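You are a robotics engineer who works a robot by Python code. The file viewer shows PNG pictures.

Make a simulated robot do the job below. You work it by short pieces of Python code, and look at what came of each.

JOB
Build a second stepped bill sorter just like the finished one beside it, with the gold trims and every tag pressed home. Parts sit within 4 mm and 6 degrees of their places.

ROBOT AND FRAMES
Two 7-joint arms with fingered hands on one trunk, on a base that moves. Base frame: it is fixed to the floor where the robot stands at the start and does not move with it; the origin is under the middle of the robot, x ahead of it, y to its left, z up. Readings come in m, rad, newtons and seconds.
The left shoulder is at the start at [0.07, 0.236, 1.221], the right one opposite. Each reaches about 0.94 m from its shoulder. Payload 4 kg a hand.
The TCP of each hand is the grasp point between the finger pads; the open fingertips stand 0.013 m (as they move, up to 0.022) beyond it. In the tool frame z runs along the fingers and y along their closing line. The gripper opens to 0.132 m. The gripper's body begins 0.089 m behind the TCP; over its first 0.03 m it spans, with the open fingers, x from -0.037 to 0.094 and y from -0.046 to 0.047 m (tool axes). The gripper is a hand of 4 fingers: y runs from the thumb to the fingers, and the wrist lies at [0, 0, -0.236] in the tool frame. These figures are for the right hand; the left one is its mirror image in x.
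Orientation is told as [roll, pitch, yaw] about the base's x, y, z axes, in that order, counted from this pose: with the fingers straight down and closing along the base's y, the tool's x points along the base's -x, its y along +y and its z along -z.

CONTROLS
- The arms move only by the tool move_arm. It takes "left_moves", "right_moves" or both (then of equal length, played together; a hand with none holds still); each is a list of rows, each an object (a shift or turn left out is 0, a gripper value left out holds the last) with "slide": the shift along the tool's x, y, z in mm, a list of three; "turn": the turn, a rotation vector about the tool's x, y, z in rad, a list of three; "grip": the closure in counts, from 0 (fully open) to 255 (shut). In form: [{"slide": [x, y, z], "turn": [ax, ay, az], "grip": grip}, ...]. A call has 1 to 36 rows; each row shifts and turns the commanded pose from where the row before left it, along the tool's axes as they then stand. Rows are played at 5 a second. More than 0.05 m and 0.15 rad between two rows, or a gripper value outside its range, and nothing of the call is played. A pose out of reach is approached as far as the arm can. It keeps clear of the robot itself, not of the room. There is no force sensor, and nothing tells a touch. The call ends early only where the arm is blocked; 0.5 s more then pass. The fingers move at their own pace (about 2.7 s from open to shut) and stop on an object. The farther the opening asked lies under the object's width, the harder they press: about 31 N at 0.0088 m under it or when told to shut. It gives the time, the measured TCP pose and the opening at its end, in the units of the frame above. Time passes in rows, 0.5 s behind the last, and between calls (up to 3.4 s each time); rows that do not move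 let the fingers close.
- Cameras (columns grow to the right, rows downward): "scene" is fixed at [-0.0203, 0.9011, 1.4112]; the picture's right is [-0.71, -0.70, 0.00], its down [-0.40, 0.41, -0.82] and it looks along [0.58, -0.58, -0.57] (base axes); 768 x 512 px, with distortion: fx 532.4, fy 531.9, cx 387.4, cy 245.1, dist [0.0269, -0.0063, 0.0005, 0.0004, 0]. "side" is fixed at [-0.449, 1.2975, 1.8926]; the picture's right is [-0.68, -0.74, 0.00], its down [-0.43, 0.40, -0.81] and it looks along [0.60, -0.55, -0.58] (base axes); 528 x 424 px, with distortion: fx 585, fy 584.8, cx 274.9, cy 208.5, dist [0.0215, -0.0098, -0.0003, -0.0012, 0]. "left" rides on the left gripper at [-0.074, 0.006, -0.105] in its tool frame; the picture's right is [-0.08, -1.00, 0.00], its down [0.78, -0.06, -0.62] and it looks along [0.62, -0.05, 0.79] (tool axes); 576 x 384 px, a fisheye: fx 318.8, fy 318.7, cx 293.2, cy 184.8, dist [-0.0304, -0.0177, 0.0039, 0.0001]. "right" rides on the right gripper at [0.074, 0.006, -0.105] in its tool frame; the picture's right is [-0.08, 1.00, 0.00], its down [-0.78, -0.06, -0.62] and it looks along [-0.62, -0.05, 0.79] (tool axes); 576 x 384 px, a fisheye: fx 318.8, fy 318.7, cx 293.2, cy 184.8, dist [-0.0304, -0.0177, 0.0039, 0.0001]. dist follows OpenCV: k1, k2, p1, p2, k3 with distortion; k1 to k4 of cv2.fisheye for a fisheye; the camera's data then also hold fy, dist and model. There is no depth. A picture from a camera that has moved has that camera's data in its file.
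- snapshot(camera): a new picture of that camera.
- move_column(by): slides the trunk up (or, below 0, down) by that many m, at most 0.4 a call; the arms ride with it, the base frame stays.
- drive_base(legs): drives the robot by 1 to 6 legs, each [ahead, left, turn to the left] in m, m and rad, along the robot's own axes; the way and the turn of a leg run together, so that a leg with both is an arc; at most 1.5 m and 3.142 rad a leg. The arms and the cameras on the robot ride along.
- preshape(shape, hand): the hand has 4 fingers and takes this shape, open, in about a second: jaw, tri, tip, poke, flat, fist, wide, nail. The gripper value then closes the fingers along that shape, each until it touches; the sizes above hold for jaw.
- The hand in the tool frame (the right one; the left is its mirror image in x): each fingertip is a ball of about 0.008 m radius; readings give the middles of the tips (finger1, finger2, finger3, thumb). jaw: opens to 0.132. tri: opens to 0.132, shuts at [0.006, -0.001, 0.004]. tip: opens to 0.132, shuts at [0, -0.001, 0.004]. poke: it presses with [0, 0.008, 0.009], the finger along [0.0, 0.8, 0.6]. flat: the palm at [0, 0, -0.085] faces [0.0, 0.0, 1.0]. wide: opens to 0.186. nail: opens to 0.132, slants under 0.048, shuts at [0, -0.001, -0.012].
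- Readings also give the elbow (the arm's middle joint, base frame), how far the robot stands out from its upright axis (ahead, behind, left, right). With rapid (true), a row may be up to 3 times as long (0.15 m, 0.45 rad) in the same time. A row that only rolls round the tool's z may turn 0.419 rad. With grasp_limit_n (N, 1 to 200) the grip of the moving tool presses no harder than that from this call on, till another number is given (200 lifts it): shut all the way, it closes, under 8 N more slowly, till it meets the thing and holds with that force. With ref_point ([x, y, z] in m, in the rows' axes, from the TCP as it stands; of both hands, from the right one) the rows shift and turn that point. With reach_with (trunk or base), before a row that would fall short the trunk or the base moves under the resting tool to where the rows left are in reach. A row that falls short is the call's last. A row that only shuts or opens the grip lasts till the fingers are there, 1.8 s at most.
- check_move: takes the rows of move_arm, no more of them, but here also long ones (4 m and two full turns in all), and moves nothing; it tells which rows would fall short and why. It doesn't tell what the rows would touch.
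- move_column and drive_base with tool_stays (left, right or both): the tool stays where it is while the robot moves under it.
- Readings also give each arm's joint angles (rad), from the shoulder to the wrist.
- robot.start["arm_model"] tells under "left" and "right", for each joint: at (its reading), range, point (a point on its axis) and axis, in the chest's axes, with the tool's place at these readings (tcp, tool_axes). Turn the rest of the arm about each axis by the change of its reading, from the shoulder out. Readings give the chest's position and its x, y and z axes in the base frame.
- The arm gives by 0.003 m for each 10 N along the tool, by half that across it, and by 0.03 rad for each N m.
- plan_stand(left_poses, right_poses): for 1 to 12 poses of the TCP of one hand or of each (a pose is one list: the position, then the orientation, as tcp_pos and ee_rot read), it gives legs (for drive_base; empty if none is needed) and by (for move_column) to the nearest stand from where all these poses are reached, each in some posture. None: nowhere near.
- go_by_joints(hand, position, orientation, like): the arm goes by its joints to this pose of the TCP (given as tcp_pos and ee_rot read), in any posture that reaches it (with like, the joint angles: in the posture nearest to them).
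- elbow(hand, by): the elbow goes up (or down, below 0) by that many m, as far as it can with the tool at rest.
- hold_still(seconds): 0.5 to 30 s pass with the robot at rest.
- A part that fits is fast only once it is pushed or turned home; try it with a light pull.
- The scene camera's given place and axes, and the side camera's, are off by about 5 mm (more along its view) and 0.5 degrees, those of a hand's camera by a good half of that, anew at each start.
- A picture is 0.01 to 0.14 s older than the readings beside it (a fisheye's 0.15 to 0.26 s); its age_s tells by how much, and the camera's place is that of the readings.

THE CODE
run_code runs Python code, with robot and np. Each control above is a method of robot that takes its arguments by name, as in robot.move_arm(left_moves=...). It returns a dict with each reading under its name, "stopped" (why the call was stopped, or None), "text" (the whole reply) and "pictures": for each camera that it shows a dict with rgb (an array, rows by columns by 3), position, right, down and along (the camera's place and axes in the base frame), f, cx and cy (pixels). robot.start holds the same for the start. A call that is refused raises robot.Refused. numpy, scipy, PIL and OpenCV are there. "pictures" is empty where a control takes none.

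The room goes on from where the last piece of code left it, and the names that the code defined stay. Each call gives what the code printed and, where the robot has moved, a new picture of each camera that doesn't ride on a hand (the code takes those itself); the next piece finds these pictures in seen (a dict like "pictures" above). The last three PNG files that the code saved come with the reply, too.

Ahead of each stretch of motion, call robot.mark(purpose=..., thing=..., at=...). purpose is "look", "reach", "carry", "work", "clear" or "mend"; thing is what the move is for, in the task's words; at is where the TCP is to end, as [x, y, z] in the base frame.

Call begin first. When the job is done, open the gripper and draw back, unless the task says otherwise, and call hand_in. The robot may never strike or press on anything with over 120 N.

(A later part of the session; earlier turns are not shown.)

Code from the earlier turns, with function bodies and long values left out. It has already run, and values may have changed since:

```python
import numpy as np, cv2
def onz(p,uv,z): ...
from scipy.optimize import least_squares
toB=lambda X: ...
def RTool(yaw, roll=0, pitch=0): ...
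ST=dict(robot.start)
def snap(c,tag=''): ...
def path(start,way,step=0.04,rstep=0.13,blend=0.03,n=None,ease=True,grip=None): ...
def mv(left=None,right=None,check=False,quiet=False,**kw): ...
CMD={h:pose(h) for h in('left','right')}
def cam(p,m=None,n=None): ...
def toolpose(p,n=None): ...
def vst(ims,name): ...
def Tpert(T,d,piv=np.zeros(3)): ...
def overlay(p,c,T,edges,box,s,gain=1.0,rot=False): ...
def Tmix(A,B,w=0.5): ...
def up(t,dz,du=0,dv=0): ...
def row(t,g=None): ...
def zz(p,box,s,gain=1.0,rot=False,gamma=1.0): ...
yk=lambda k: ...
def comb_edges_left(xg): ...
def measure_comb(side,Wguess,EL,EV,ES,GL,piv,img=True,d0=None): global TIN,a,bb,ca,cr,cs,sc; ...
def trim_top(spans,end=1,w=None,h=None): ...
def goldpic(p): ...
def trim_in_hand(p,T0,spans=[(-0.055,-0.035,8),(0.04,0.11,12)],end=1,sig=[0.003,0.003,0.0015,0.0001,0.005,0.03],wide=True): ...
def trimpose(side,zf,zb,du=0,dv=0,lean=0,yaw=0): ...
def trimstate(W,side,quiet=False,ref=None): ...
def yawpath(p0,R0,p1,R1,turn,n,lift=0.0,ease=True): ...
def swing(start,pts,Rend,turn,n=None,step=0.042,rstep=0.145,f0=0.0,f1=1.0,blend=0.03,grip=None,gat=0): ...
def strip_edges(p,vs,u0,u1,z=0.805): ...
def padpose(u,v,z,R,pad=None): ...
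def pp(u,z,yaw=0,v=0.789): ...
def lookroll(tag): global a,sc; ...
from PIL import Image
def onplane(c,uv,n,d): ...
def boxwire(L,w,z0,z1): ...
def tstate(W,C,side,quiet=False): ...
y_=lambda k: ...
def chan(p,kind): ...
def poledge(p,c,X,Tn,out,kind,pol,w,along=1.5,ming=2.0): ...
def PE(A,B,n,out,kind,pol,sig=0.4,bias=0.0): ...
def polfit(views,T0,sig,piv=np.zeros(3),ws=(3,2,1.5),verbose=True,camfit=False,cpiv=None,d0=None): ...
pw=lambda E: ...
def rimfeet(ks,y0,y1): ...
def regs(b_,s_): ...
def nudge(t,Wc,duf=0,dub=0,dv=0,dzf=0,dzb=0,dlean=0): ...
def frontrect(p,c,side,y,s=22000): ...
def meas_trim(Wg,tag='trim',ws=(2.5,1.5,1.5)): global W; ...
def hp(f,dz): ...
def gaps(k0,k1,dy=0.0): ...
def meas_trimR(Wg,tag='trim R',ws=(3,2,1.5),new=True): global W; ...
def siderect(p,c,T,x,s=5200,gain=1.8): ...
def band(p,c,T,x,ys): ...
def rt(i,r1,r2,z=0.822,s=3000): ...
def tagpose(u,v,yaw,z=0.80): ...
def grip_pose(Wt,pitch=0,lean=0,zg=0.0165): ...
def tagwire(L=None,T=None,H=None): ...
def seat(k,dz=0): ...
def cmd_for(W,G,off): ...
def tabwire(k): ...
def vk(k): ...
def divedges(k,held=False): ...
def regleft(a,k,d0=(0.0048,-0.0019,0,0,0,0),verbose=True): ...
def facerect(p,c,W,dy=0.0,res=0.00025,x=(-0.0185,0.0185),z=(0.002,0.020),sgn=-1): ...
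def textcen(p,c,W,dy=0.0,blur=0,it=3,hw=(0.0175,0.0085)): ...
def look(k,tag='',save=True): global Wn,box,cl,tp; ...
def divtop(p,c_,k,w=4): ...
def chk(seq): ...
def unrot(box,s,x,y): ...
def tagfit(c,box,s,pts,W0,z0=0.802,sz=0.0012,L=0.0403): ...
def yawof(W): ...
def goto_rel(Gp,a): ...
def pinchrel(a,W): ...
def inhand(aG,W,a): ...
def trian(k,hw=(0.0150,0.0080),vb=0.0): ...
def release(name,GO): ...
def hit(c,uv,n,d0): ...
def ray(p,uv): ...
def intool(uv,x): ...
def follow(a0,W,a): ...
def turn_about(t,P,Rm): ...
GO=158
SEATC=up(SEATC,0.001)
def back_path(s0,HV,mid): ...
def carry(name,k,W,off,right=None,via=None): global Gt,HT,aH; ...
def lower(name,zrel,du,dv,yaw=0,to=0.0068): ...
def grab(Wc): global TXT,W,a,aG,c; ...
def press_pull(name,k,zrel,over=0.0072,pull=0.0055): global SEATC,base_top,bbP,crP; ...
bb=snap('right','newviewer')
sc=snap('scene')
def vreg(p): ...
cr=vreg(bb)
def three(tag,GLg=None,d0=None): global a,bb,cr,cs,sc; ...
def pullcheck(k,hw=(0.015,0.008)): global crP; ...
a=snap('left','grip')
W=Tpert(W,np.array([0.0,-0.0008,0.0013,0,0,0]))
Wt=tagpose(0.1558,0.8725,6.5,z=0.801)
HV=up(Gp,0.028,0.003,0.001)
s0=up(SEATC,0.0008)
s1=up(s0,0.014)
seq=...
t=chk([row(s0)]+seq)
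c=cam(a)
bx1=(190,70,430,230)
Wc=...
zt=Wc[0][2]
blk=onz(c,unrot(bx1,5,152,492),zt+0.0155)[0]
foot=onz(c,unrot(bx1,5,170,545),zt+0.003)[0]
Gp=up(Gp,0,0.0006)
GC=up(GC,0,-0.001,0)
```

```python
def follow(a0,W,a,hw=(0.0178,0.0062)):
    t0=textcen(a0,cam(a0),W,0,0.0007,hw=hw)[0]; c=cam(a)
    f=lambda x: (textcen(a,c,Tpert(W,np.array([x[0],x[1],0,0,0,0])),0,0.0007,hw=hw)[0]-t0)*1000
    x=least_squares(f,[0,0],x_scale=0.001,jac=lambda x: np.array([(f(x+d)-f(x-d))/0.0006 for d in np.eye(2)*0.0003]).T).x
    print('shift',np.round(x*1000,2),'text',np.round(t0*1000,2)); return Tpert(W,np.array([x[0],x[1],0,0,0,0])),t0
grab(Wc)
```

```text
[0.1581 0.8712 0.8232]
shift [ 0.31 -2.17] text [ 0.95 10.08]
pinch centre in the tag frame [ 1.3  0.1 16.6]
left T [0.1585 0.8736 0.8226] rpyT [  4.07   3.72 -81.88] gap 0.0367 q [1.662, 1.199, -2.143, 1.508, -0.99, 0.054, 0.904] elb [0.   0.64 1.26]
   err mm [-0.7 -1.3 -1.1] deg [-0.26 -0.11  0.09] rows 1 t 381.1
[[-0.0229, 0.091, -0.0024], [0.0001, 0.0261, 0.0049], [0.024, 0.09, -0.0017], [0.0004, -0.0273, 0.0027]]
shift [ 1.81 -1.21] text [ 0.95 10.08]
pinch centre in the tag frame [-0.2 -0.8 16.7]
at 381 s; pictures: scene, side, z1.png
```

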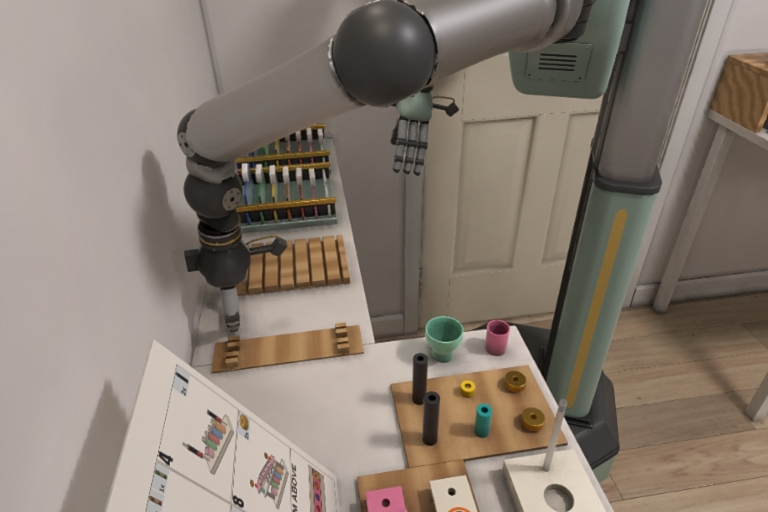

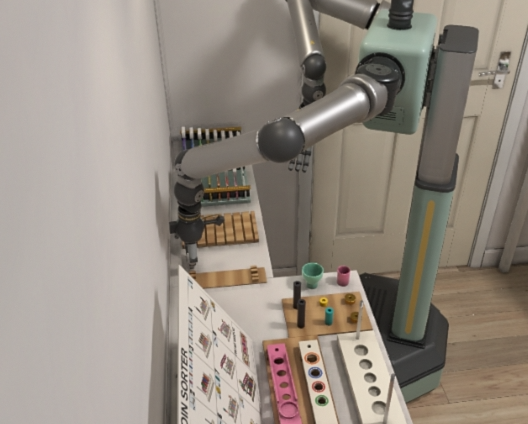

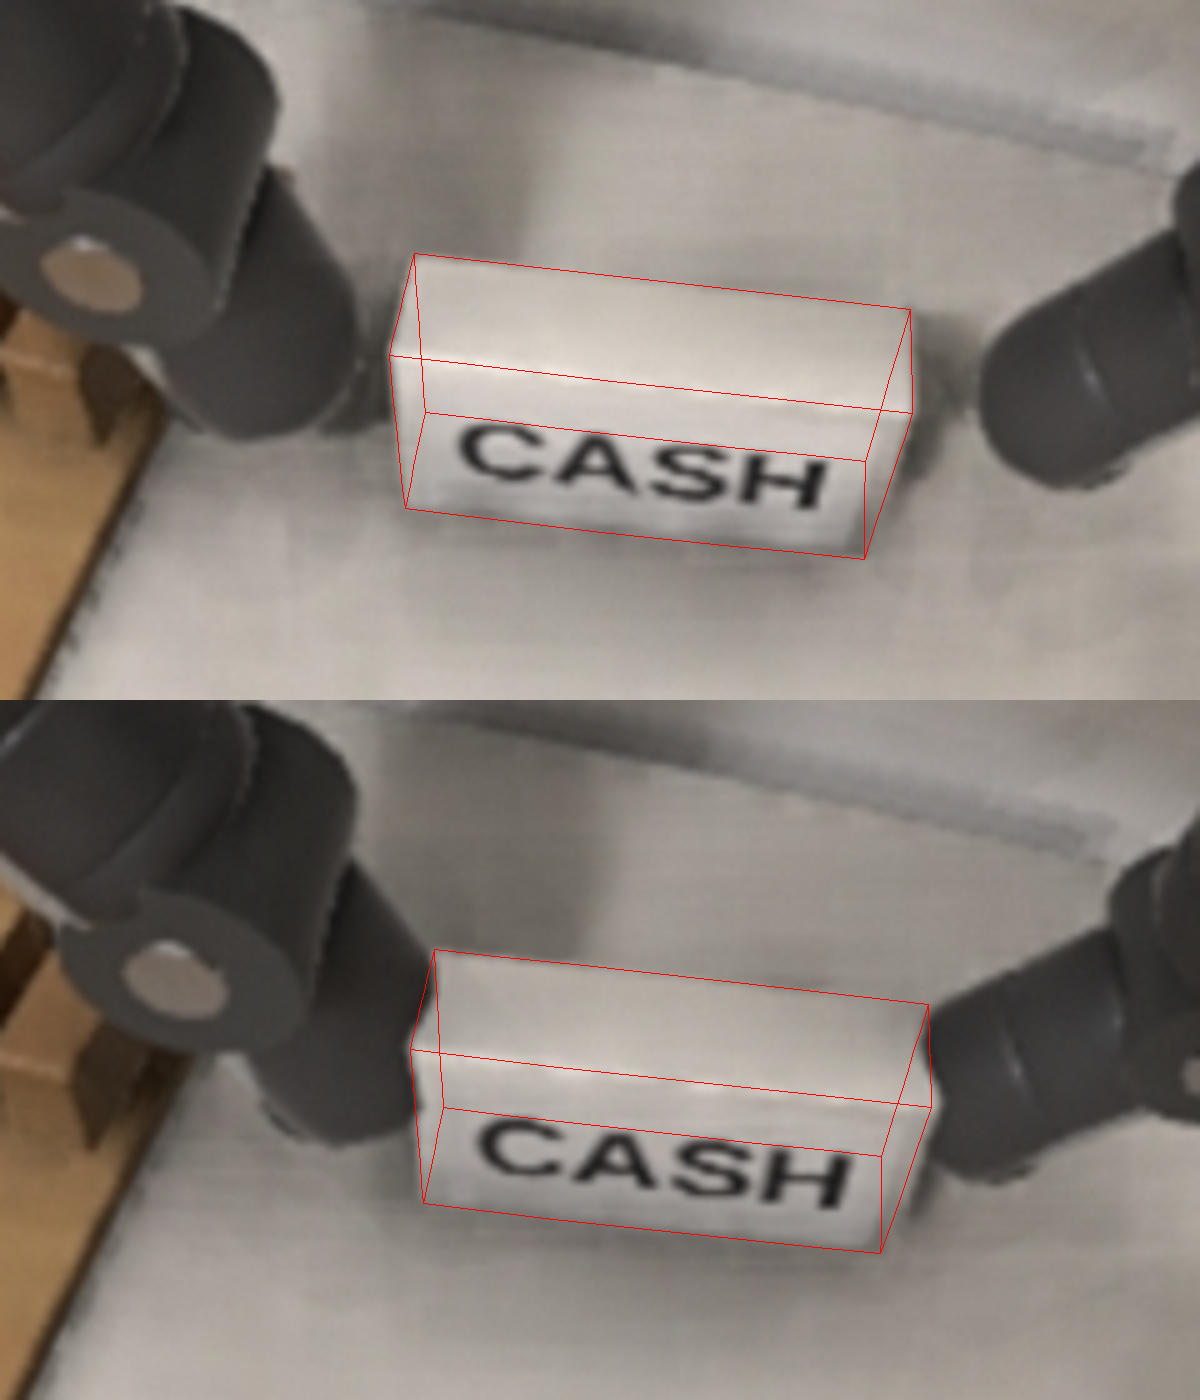

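```python
carry('CASH',0,W,(0.0024,-0.0036,0.0012),via=0.728)
```

```text
[0.53   0.6894 0.8822] [ 3.6 -4.  -0.5]
15 every row is in reach
[[0.159 0.875 0.836]
 [0.164 0.875 0.856]
 [0.188 0.861 0.875]
 [0.223 0.838 0.881]
 [0.257 0.815 0.887]
 [0.292 0.793 0.893]
 [0.326 0.77  0.899]
 [0.361 0.747 0.904]
 [0.397 0.728 0.908]
 [0.436 0.714 0.908]
 [0.476 0.702 0.907]
 [0.515 0.69  0.905]
 [0.53  0.689 0.891]
 [0.53  0.689 0.884]
 [0.53  0.689 0.882]]
left T [0.5289 0.6885 0.8816] rpyT [  4.53   3.38 -90.19] gap 0.0363 q [1.676, 0.466, -1.939, 1.874, -1.176, -0.086, 1.826] elb [0.24 0.72 1.29]
   err mm [-1.1 -0.9 -0.6] deg [-0.2  -0.5   0.17] rows 15 t 384.4
at 384 s; pictures: scene, side
```

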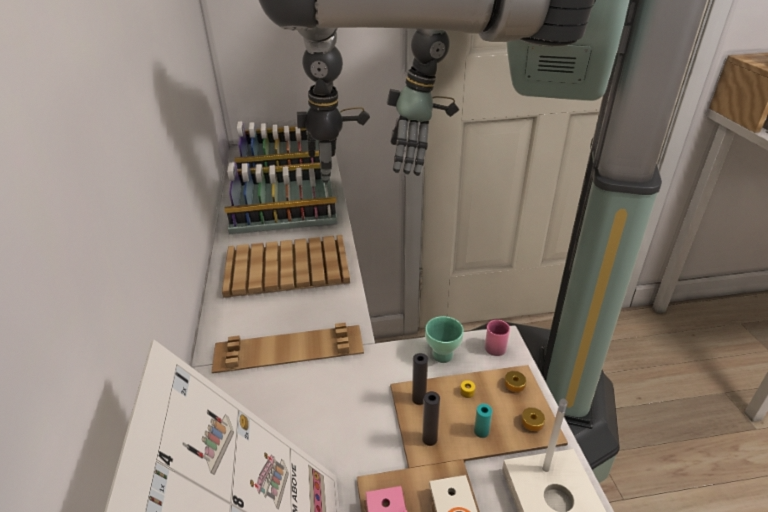

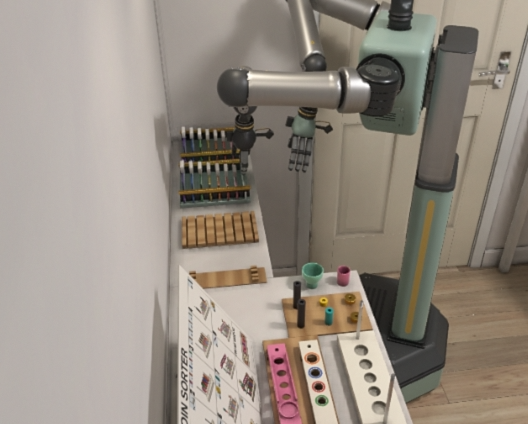

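```python
TXT=np.array([0.0007,0.0112]); rel=look(0); W2,rel2=trian(0,vb=-0.0002,hw=(0.0172,0.0062))
```

```text
viewer [ 0.11 -0.01  0.65  0.51  0.01 -0.16]
left d [ 3.  -2.  -1.2 -0.8  1.7 -3. ] rel mm [-1.6   0.47 13.07] deg [-0.28 -0.3   0.01]
text left [ 1.38 10.51] viewer [ 1.11 11.62] seen-cmd [ 0.7 -3.  -1. ]
triangulated rel [-0.93 -0.43 13.68] viewer x - left x -0.27 div top in viewer [0.4  0.69] in left [-0.07  0.02]
at 384 s; pictures: z1.png
```

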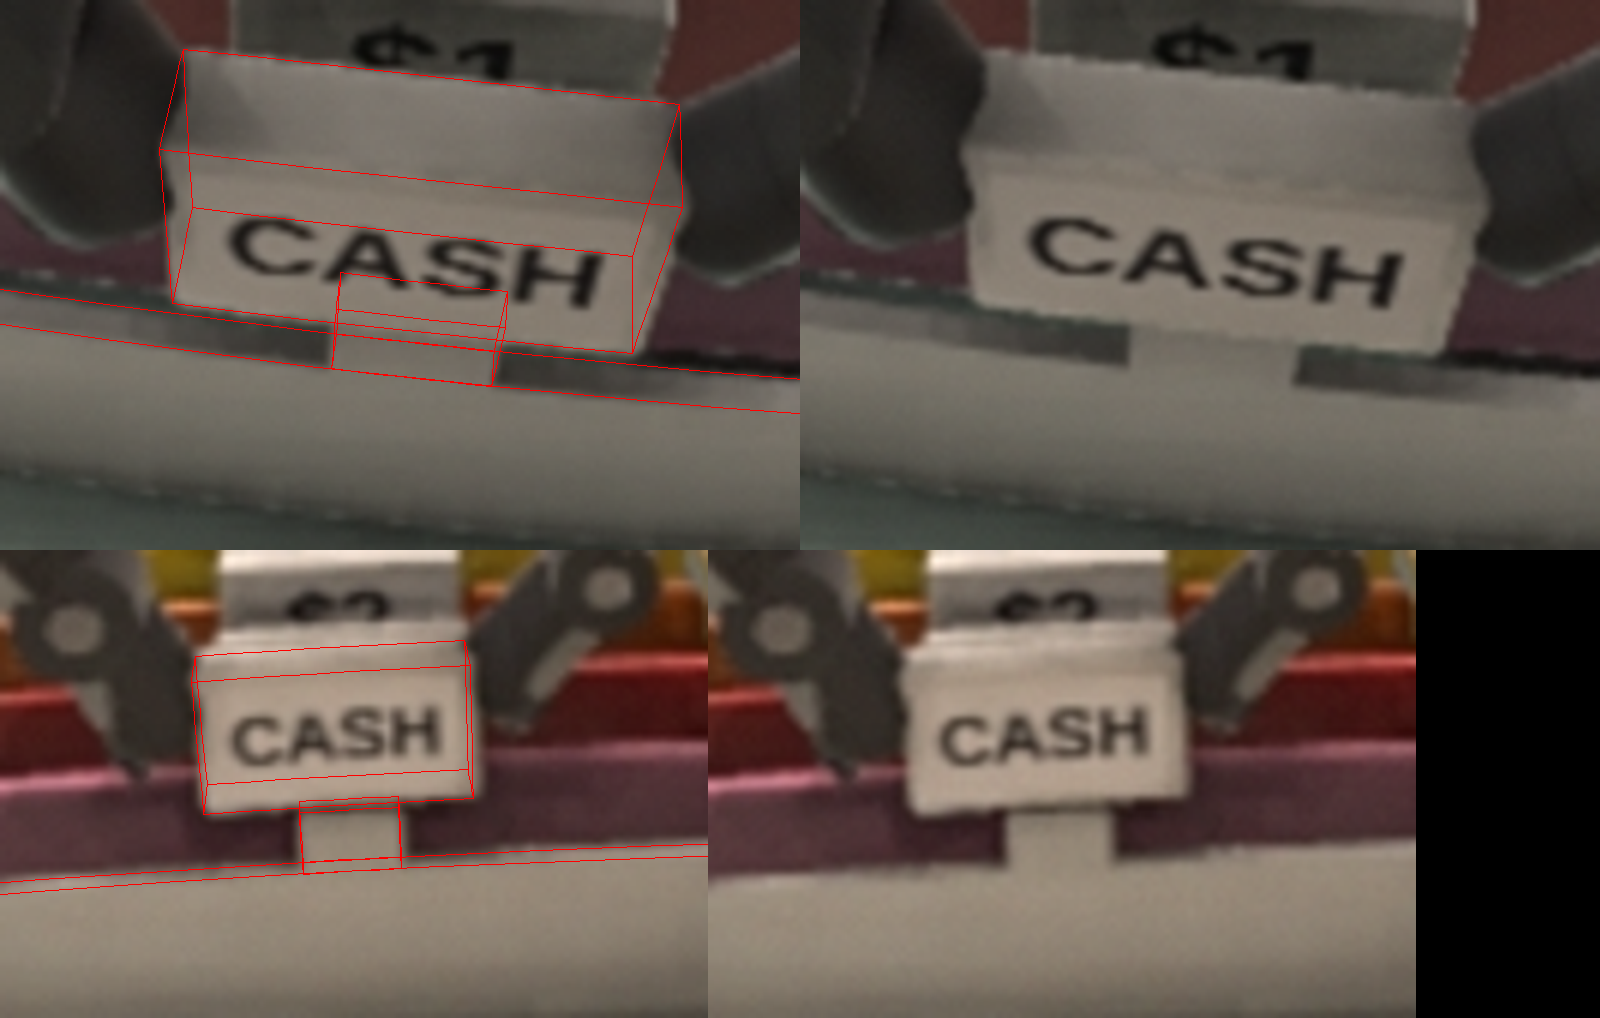

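```python
s0=CMD['left']; zrel=0.0131
t1=up(s0,0.007-zrel,0.0007,-0.0003)
robot.mark(purpose='work',thing='CASH tag',at=list(toB(t1[0])))
mv(left=[row(up(t1,0.0052)),row(up(t1,0.0012)),row(t1)])
```

```text
left T [0.5305 0.6878 0.8753] rpyT [  4.53   3.38 -90.19] gap 0.0363 q [1.662, 0.461, -1.944, 1.866, -1.168, -0.096, 1.82] elb [0.25 0.71 1.28]
   err mm [-0.2 -1.3 -0.8] deg [-0.2  -0.5   0.17] rows 3 t 385.5
at 385 s; pictures: scene, side
```

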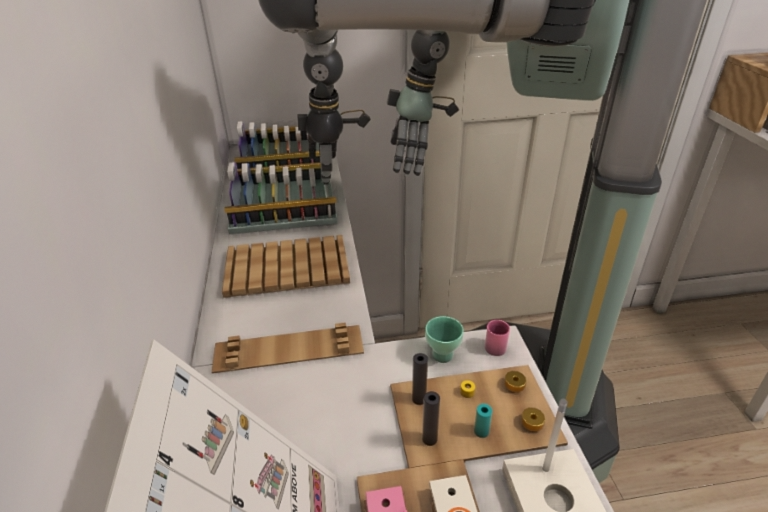

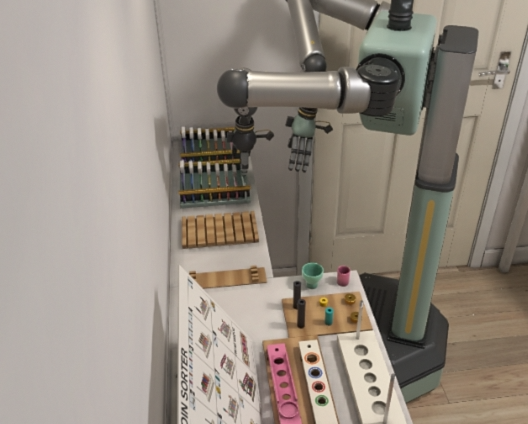

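```python
rel=look(0); W2,rel2=trian(0,vb=-0.0002,hw=(0.0172,0.0062))
```

```text
viewer [-0.1  -0.06  0.48  0.35  0.14  0.02]
left d [ 4.3 -3.8  0.8  0.8  2.3 -2.3] rel mm [ 1.53 -1.68  9.05] deg [-0.1  -0.33  0.02]
text left [ 1.37 10.54] viewer [-0.94  9.69] seen-cmd [ 3.1 -5.   1.1]
triangulated rel [ 2.19 -0.6   6.84] viewer x - left x -2.29 div top in viewer [0.03 0.4 ] in left [0.06 0.02]
at 385 s; pictures: z1.png
```

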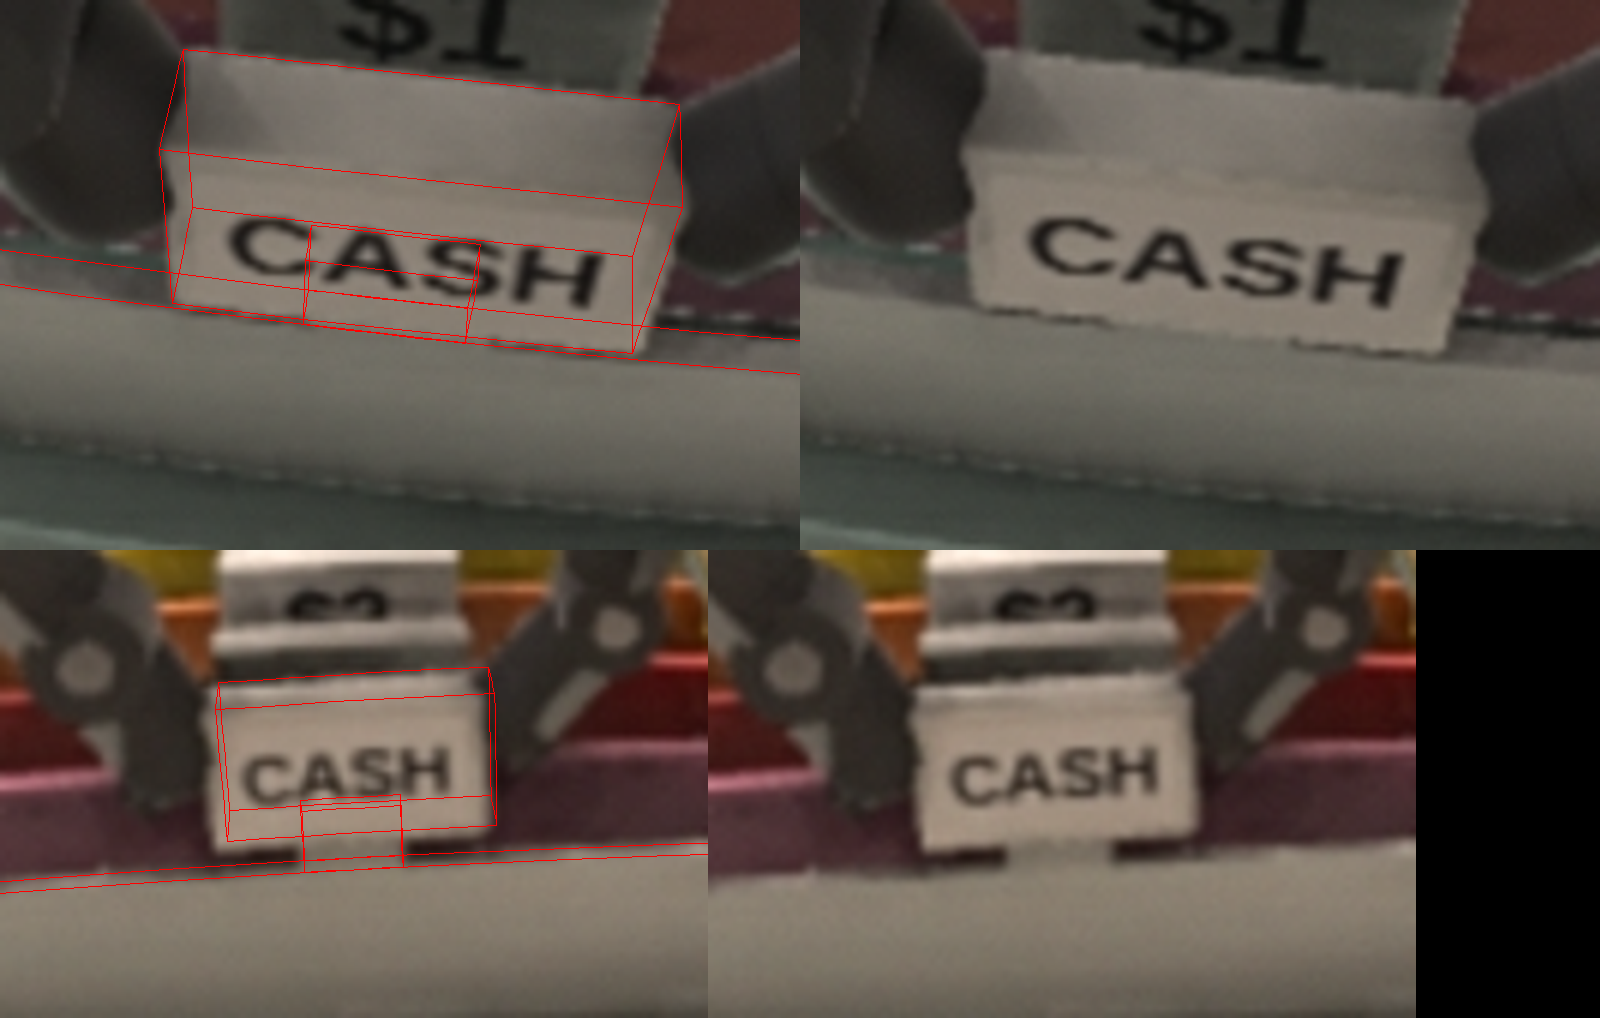

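```python
press_pull('CASH',0,0.0066,over=0.0076,pull=0.0046)
```

```text
left T [0.5302 0.6879 0.8682] rpyT [  4.53   3.5  -90.31] gap 0.0368 q [1.646, 0.456, -1.95, 1.85, -1.159, -0.11, 1.81] elb [0.25 0.71 1.28]
   err mm [-0.5 -1.1  6.3] deg [-0.09 -0.5   0.05] rows 4 t 386.4
press about 24 N
left T [0.5295 0.6895 0.8729] rpyT [  4.47   3.27 -90.19] gap 0.0368 q [1.655, 0.457, -1.941, 1.859, -1.171, -0.099, 1.817] elb [0.24 0.71 1.28]
   err mm [-1.2  0.4 -1.2] deg [-0.32 -0.44  0.17] rows 3 t 387.2
at 387 s; pictures: scene, side
```

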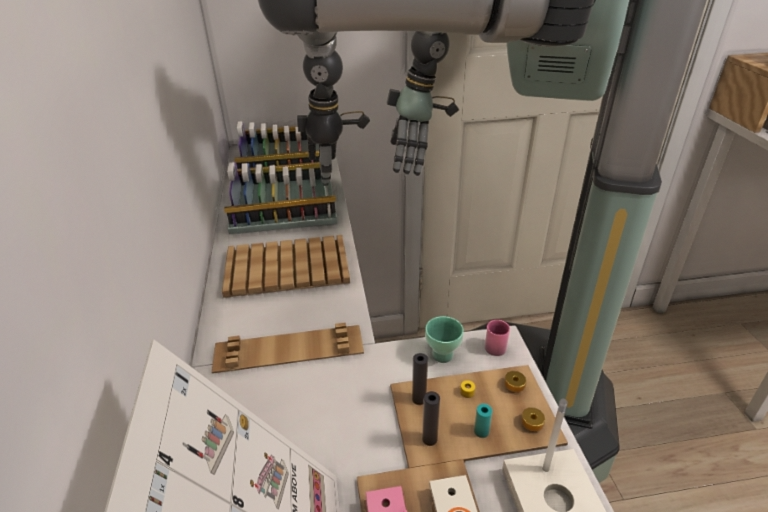

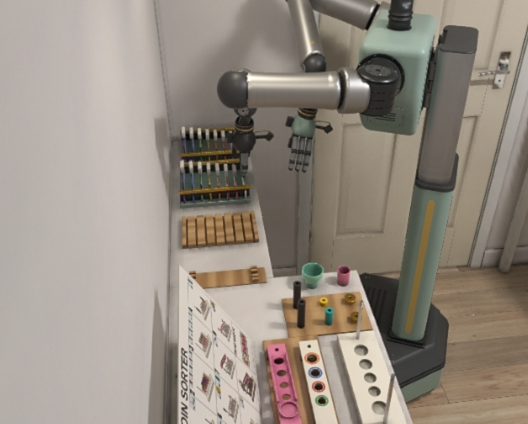

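```python
pullcheck(0,hw=(0.0172,0.0062))
```

```text
viewer [ 0.21 -0.    0.45  0.36  0.02 -0.29]
print pressed [ 0.2  11.54] pulled [ 0.94 13.66] divider before [0.03 0.4 ] pressed [-0.39  0.26] pulled [2.21 1.87]
at 387 s; pictures: z2.png
```

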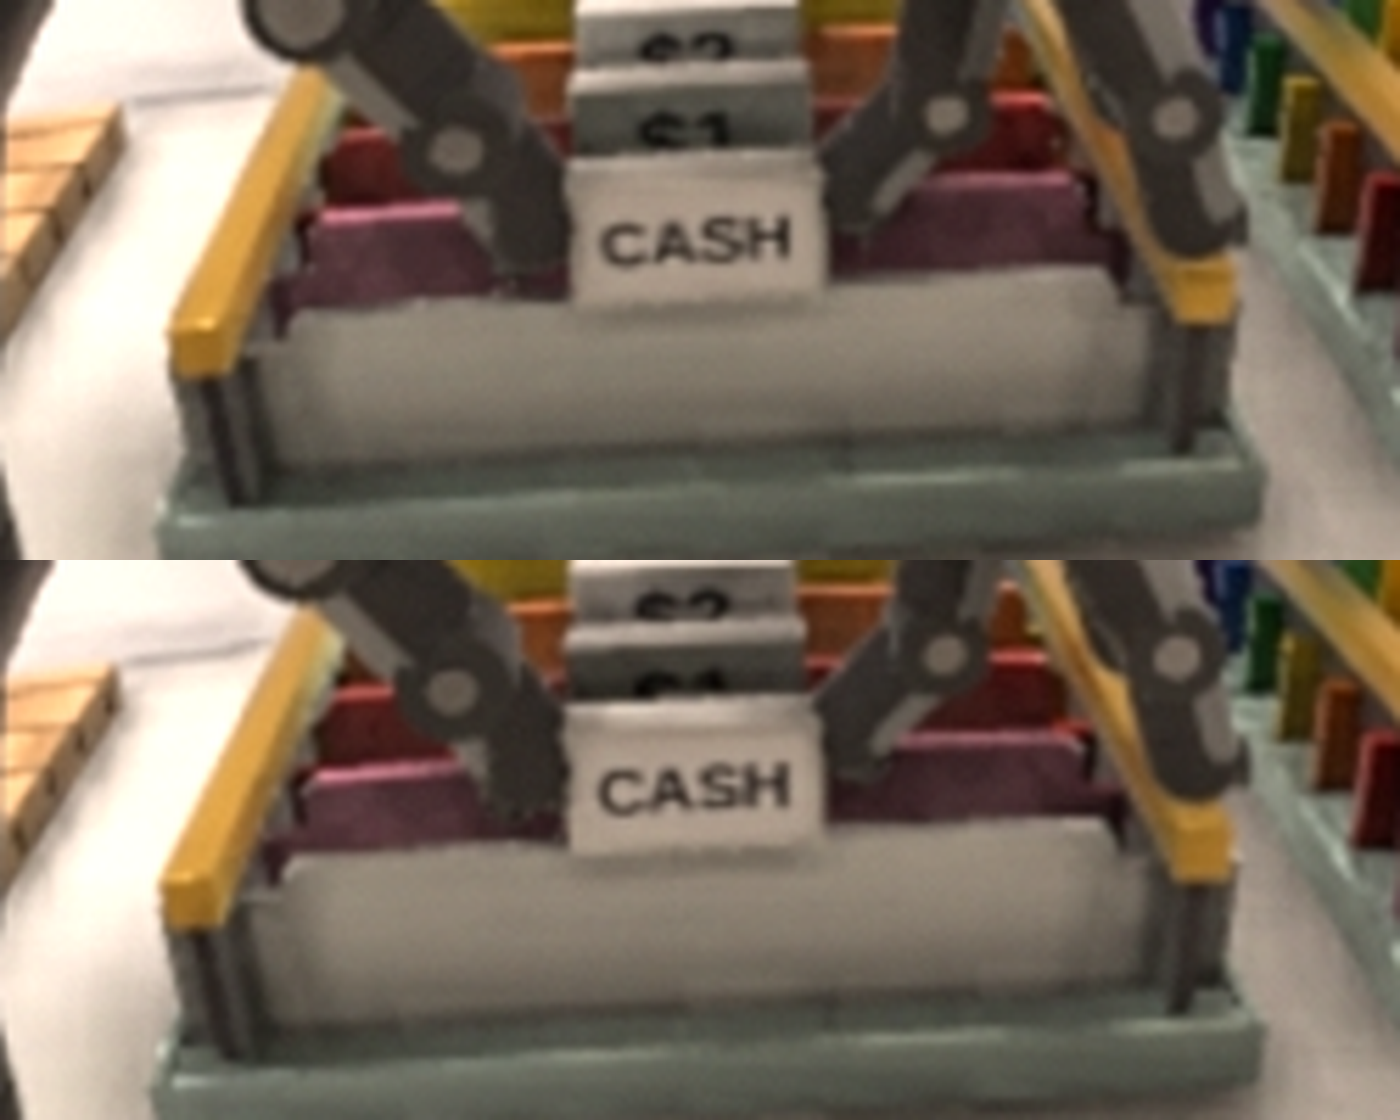

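```python
s0=up(SEATC,0.0008); s1=up(s0,0.014)
END=(np.array([0.56,0.715,1.03]),RTool(270))
seq=[row(s1)]+path(s1,[up(s0,0.06),END],step=0.036,blend=0.03)
seq[2][2]=0
t=chk([row(s0)]+seq); print(t,len(seq)); print(np.round([r[0] for r in seq],3))
if t.startswith('every'):
    release('CASH',GO)
    if ST['left_finger_gap']>0.044:
        robot.mark(purpose='clear',thing='bill sorter',at=list(toB(END[0])))
        mv(left=seq)
```

```text
every row is in reach 7
[[0.531 0.689 0.884]
 [0.531 0.689 0.9  ]
 [0.532 0.69  0.93 ]
 [0.539 0.696 0.959]
 [0.547 0.704 0.987]
 [0.556 0.711 1.016]
 [0.56  0.715 1.03 ]]
left T [0.5309 0.6874 0.8698] rpyT [  4.35   3.32 -90.25] gap 0.0493 q [1.648, 0.456, -1.941, 1.855, -1.169, -0.103, 1.813] elb [0.24 0.71 1.28]
   err mm [ 0.2 -1.6 -0.5] deg [-0.26 -0.32  0.12] rows 2 t 388.9
left T [0.5592 0.7152 1.0297] rpyT [  0.06  -0.4  -89.85] gap 0.1247 q [2.037, 0.321, -1.998, 1.698, -1.243, 0.405, 1.794] elb [0.28 0.68 1.41]
   err mm [-0.8  0.2 -0.3] deg [-0.4  -0.06  0.15] rows 7 t 390.8
at 391 s; pictures: scene, side
```

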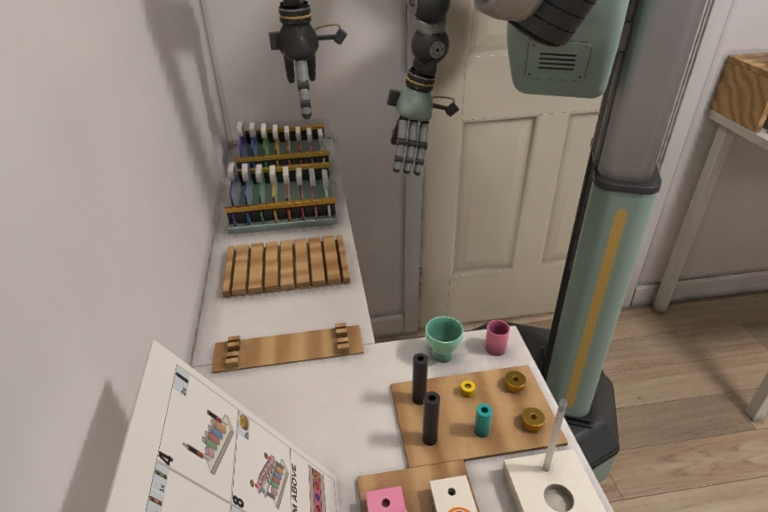

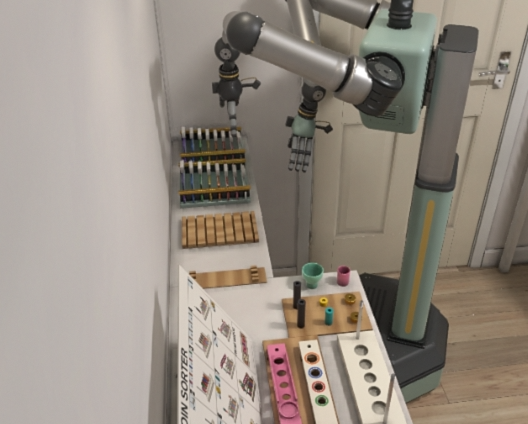

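```python
three('final'); sd=snap('side','final'); print(ST['left_finger_gap'],ST['right_finger_gap'])
Image.fromarray(a['rgb']).rotate(180).resize((1728,1152),Image.LANCZOS).save('z1.png')
zz(bb,(90,160,450,360),4.5,1.3,True).save('z2.png')
scs=[snap('scene') for i in range(5)]; scm=dict(sc); scm['rgb']=np.mean([s['rgb'] for s in scs+[sc]],0)
zz(scm,(210,110,350,245),10,1.3).save('z3.png'); print([divtop(bb,cr,k,2) for k in range(8)])
```

```text
viewer [ 0.2  -0.12  0.48  0.31 -0.24 -0.09]
0.1247 0.132
[array([0.58, 0.89]), array([0.7 , 0.75]), array([0.71, 0.92]), array([ 0.47, -0.7 ]), array([0.65, 0.55]), array([0.58, 0.32]), array([0.61, 0.46]), array([-1.11, -1.59])]
at 391 s; pictures: z1.png, z2.png, z3.png
```

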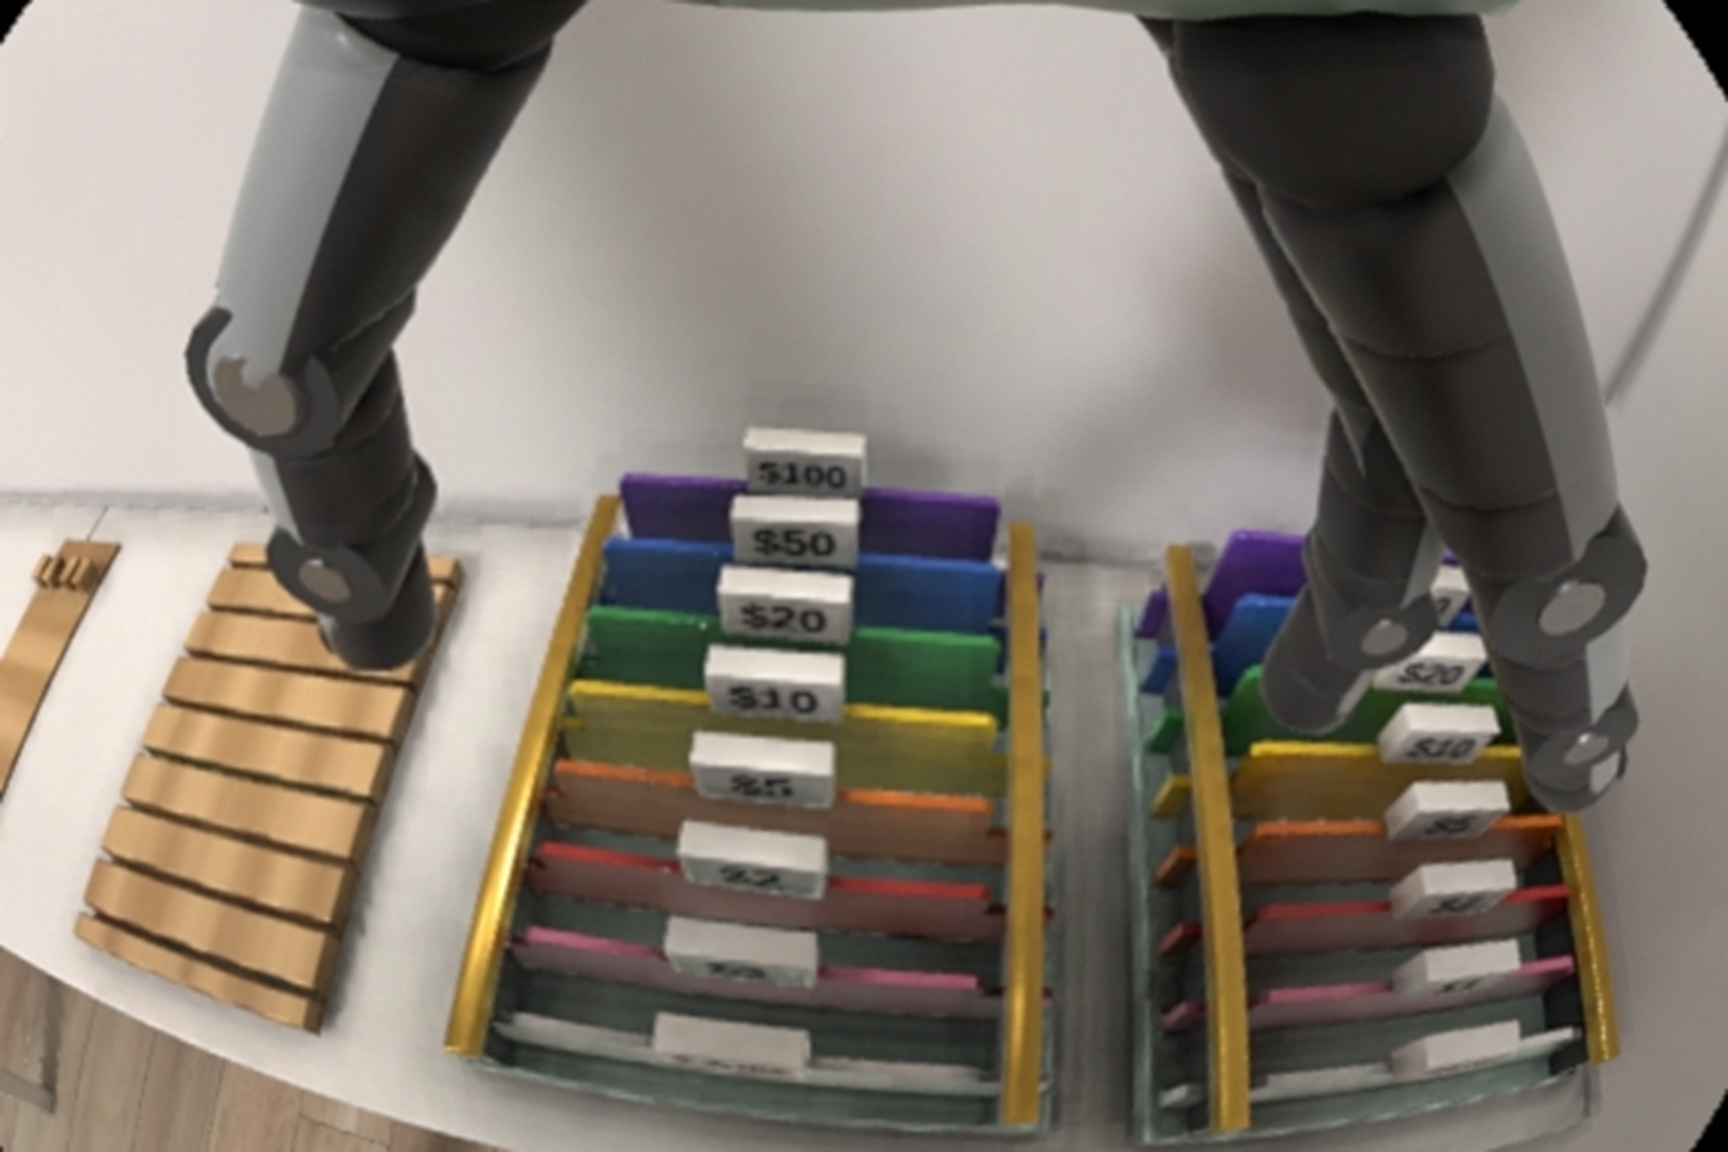

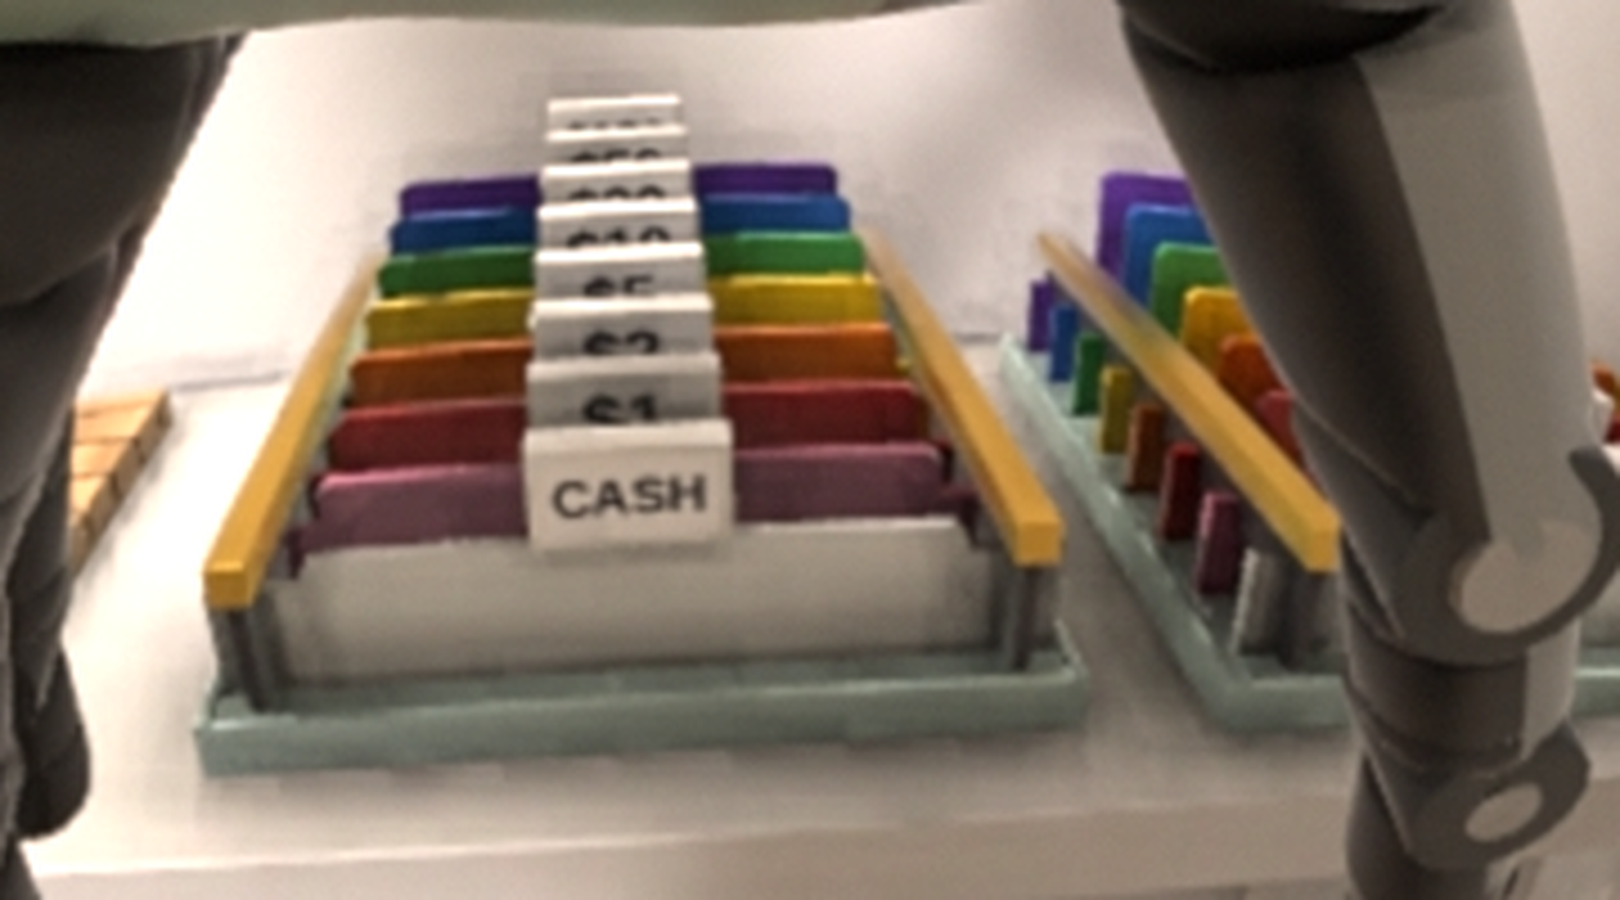

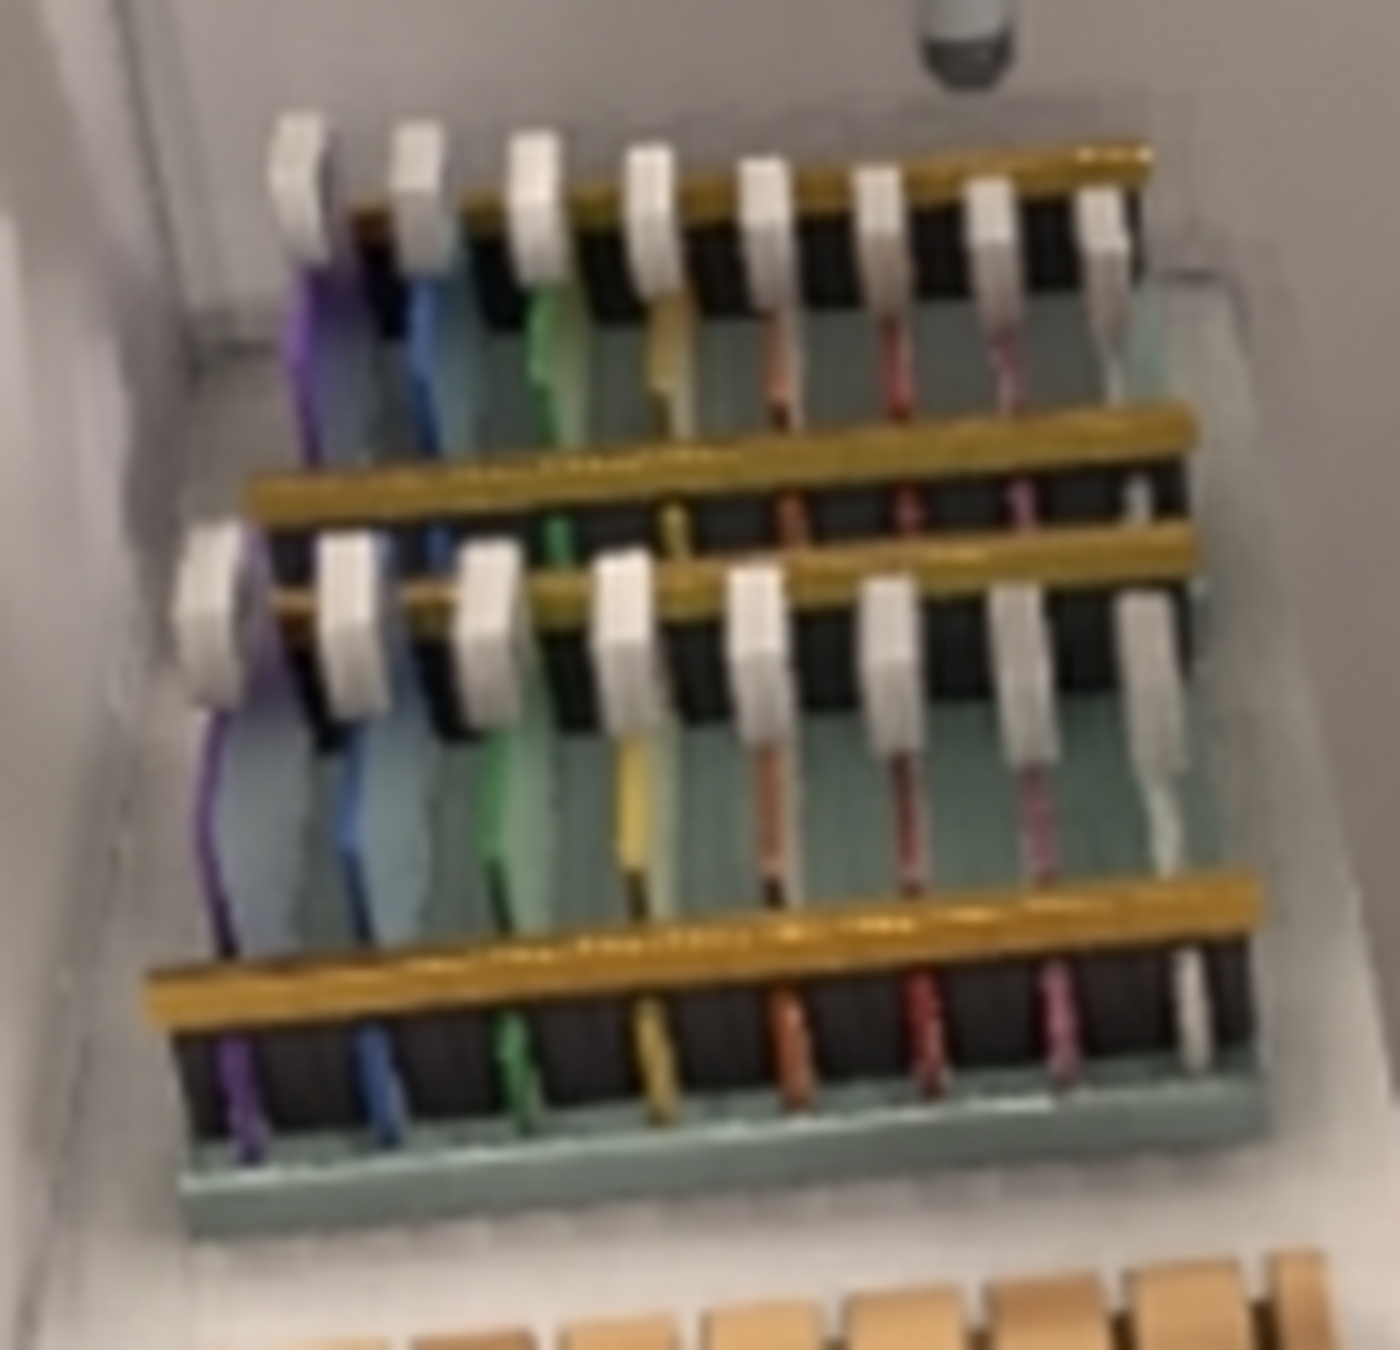

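```python
from PIL import Image
for cam in ["scene","left","right"]:
    r = robot.snapshot(camera=cam)
    p = r["pictures"][cam]
    im = Image.fromarray(p["rgb"].astype(np.uint8))
    im = im.resize((im.width*2, im.height*2), Image.LANCZOS)
    im.save(f"final_{cam}.png")
print(r["text"][:1500])
```

```text
taken
at 391 s; pictures: final_scene.png, final_left.png, final_right.png
```

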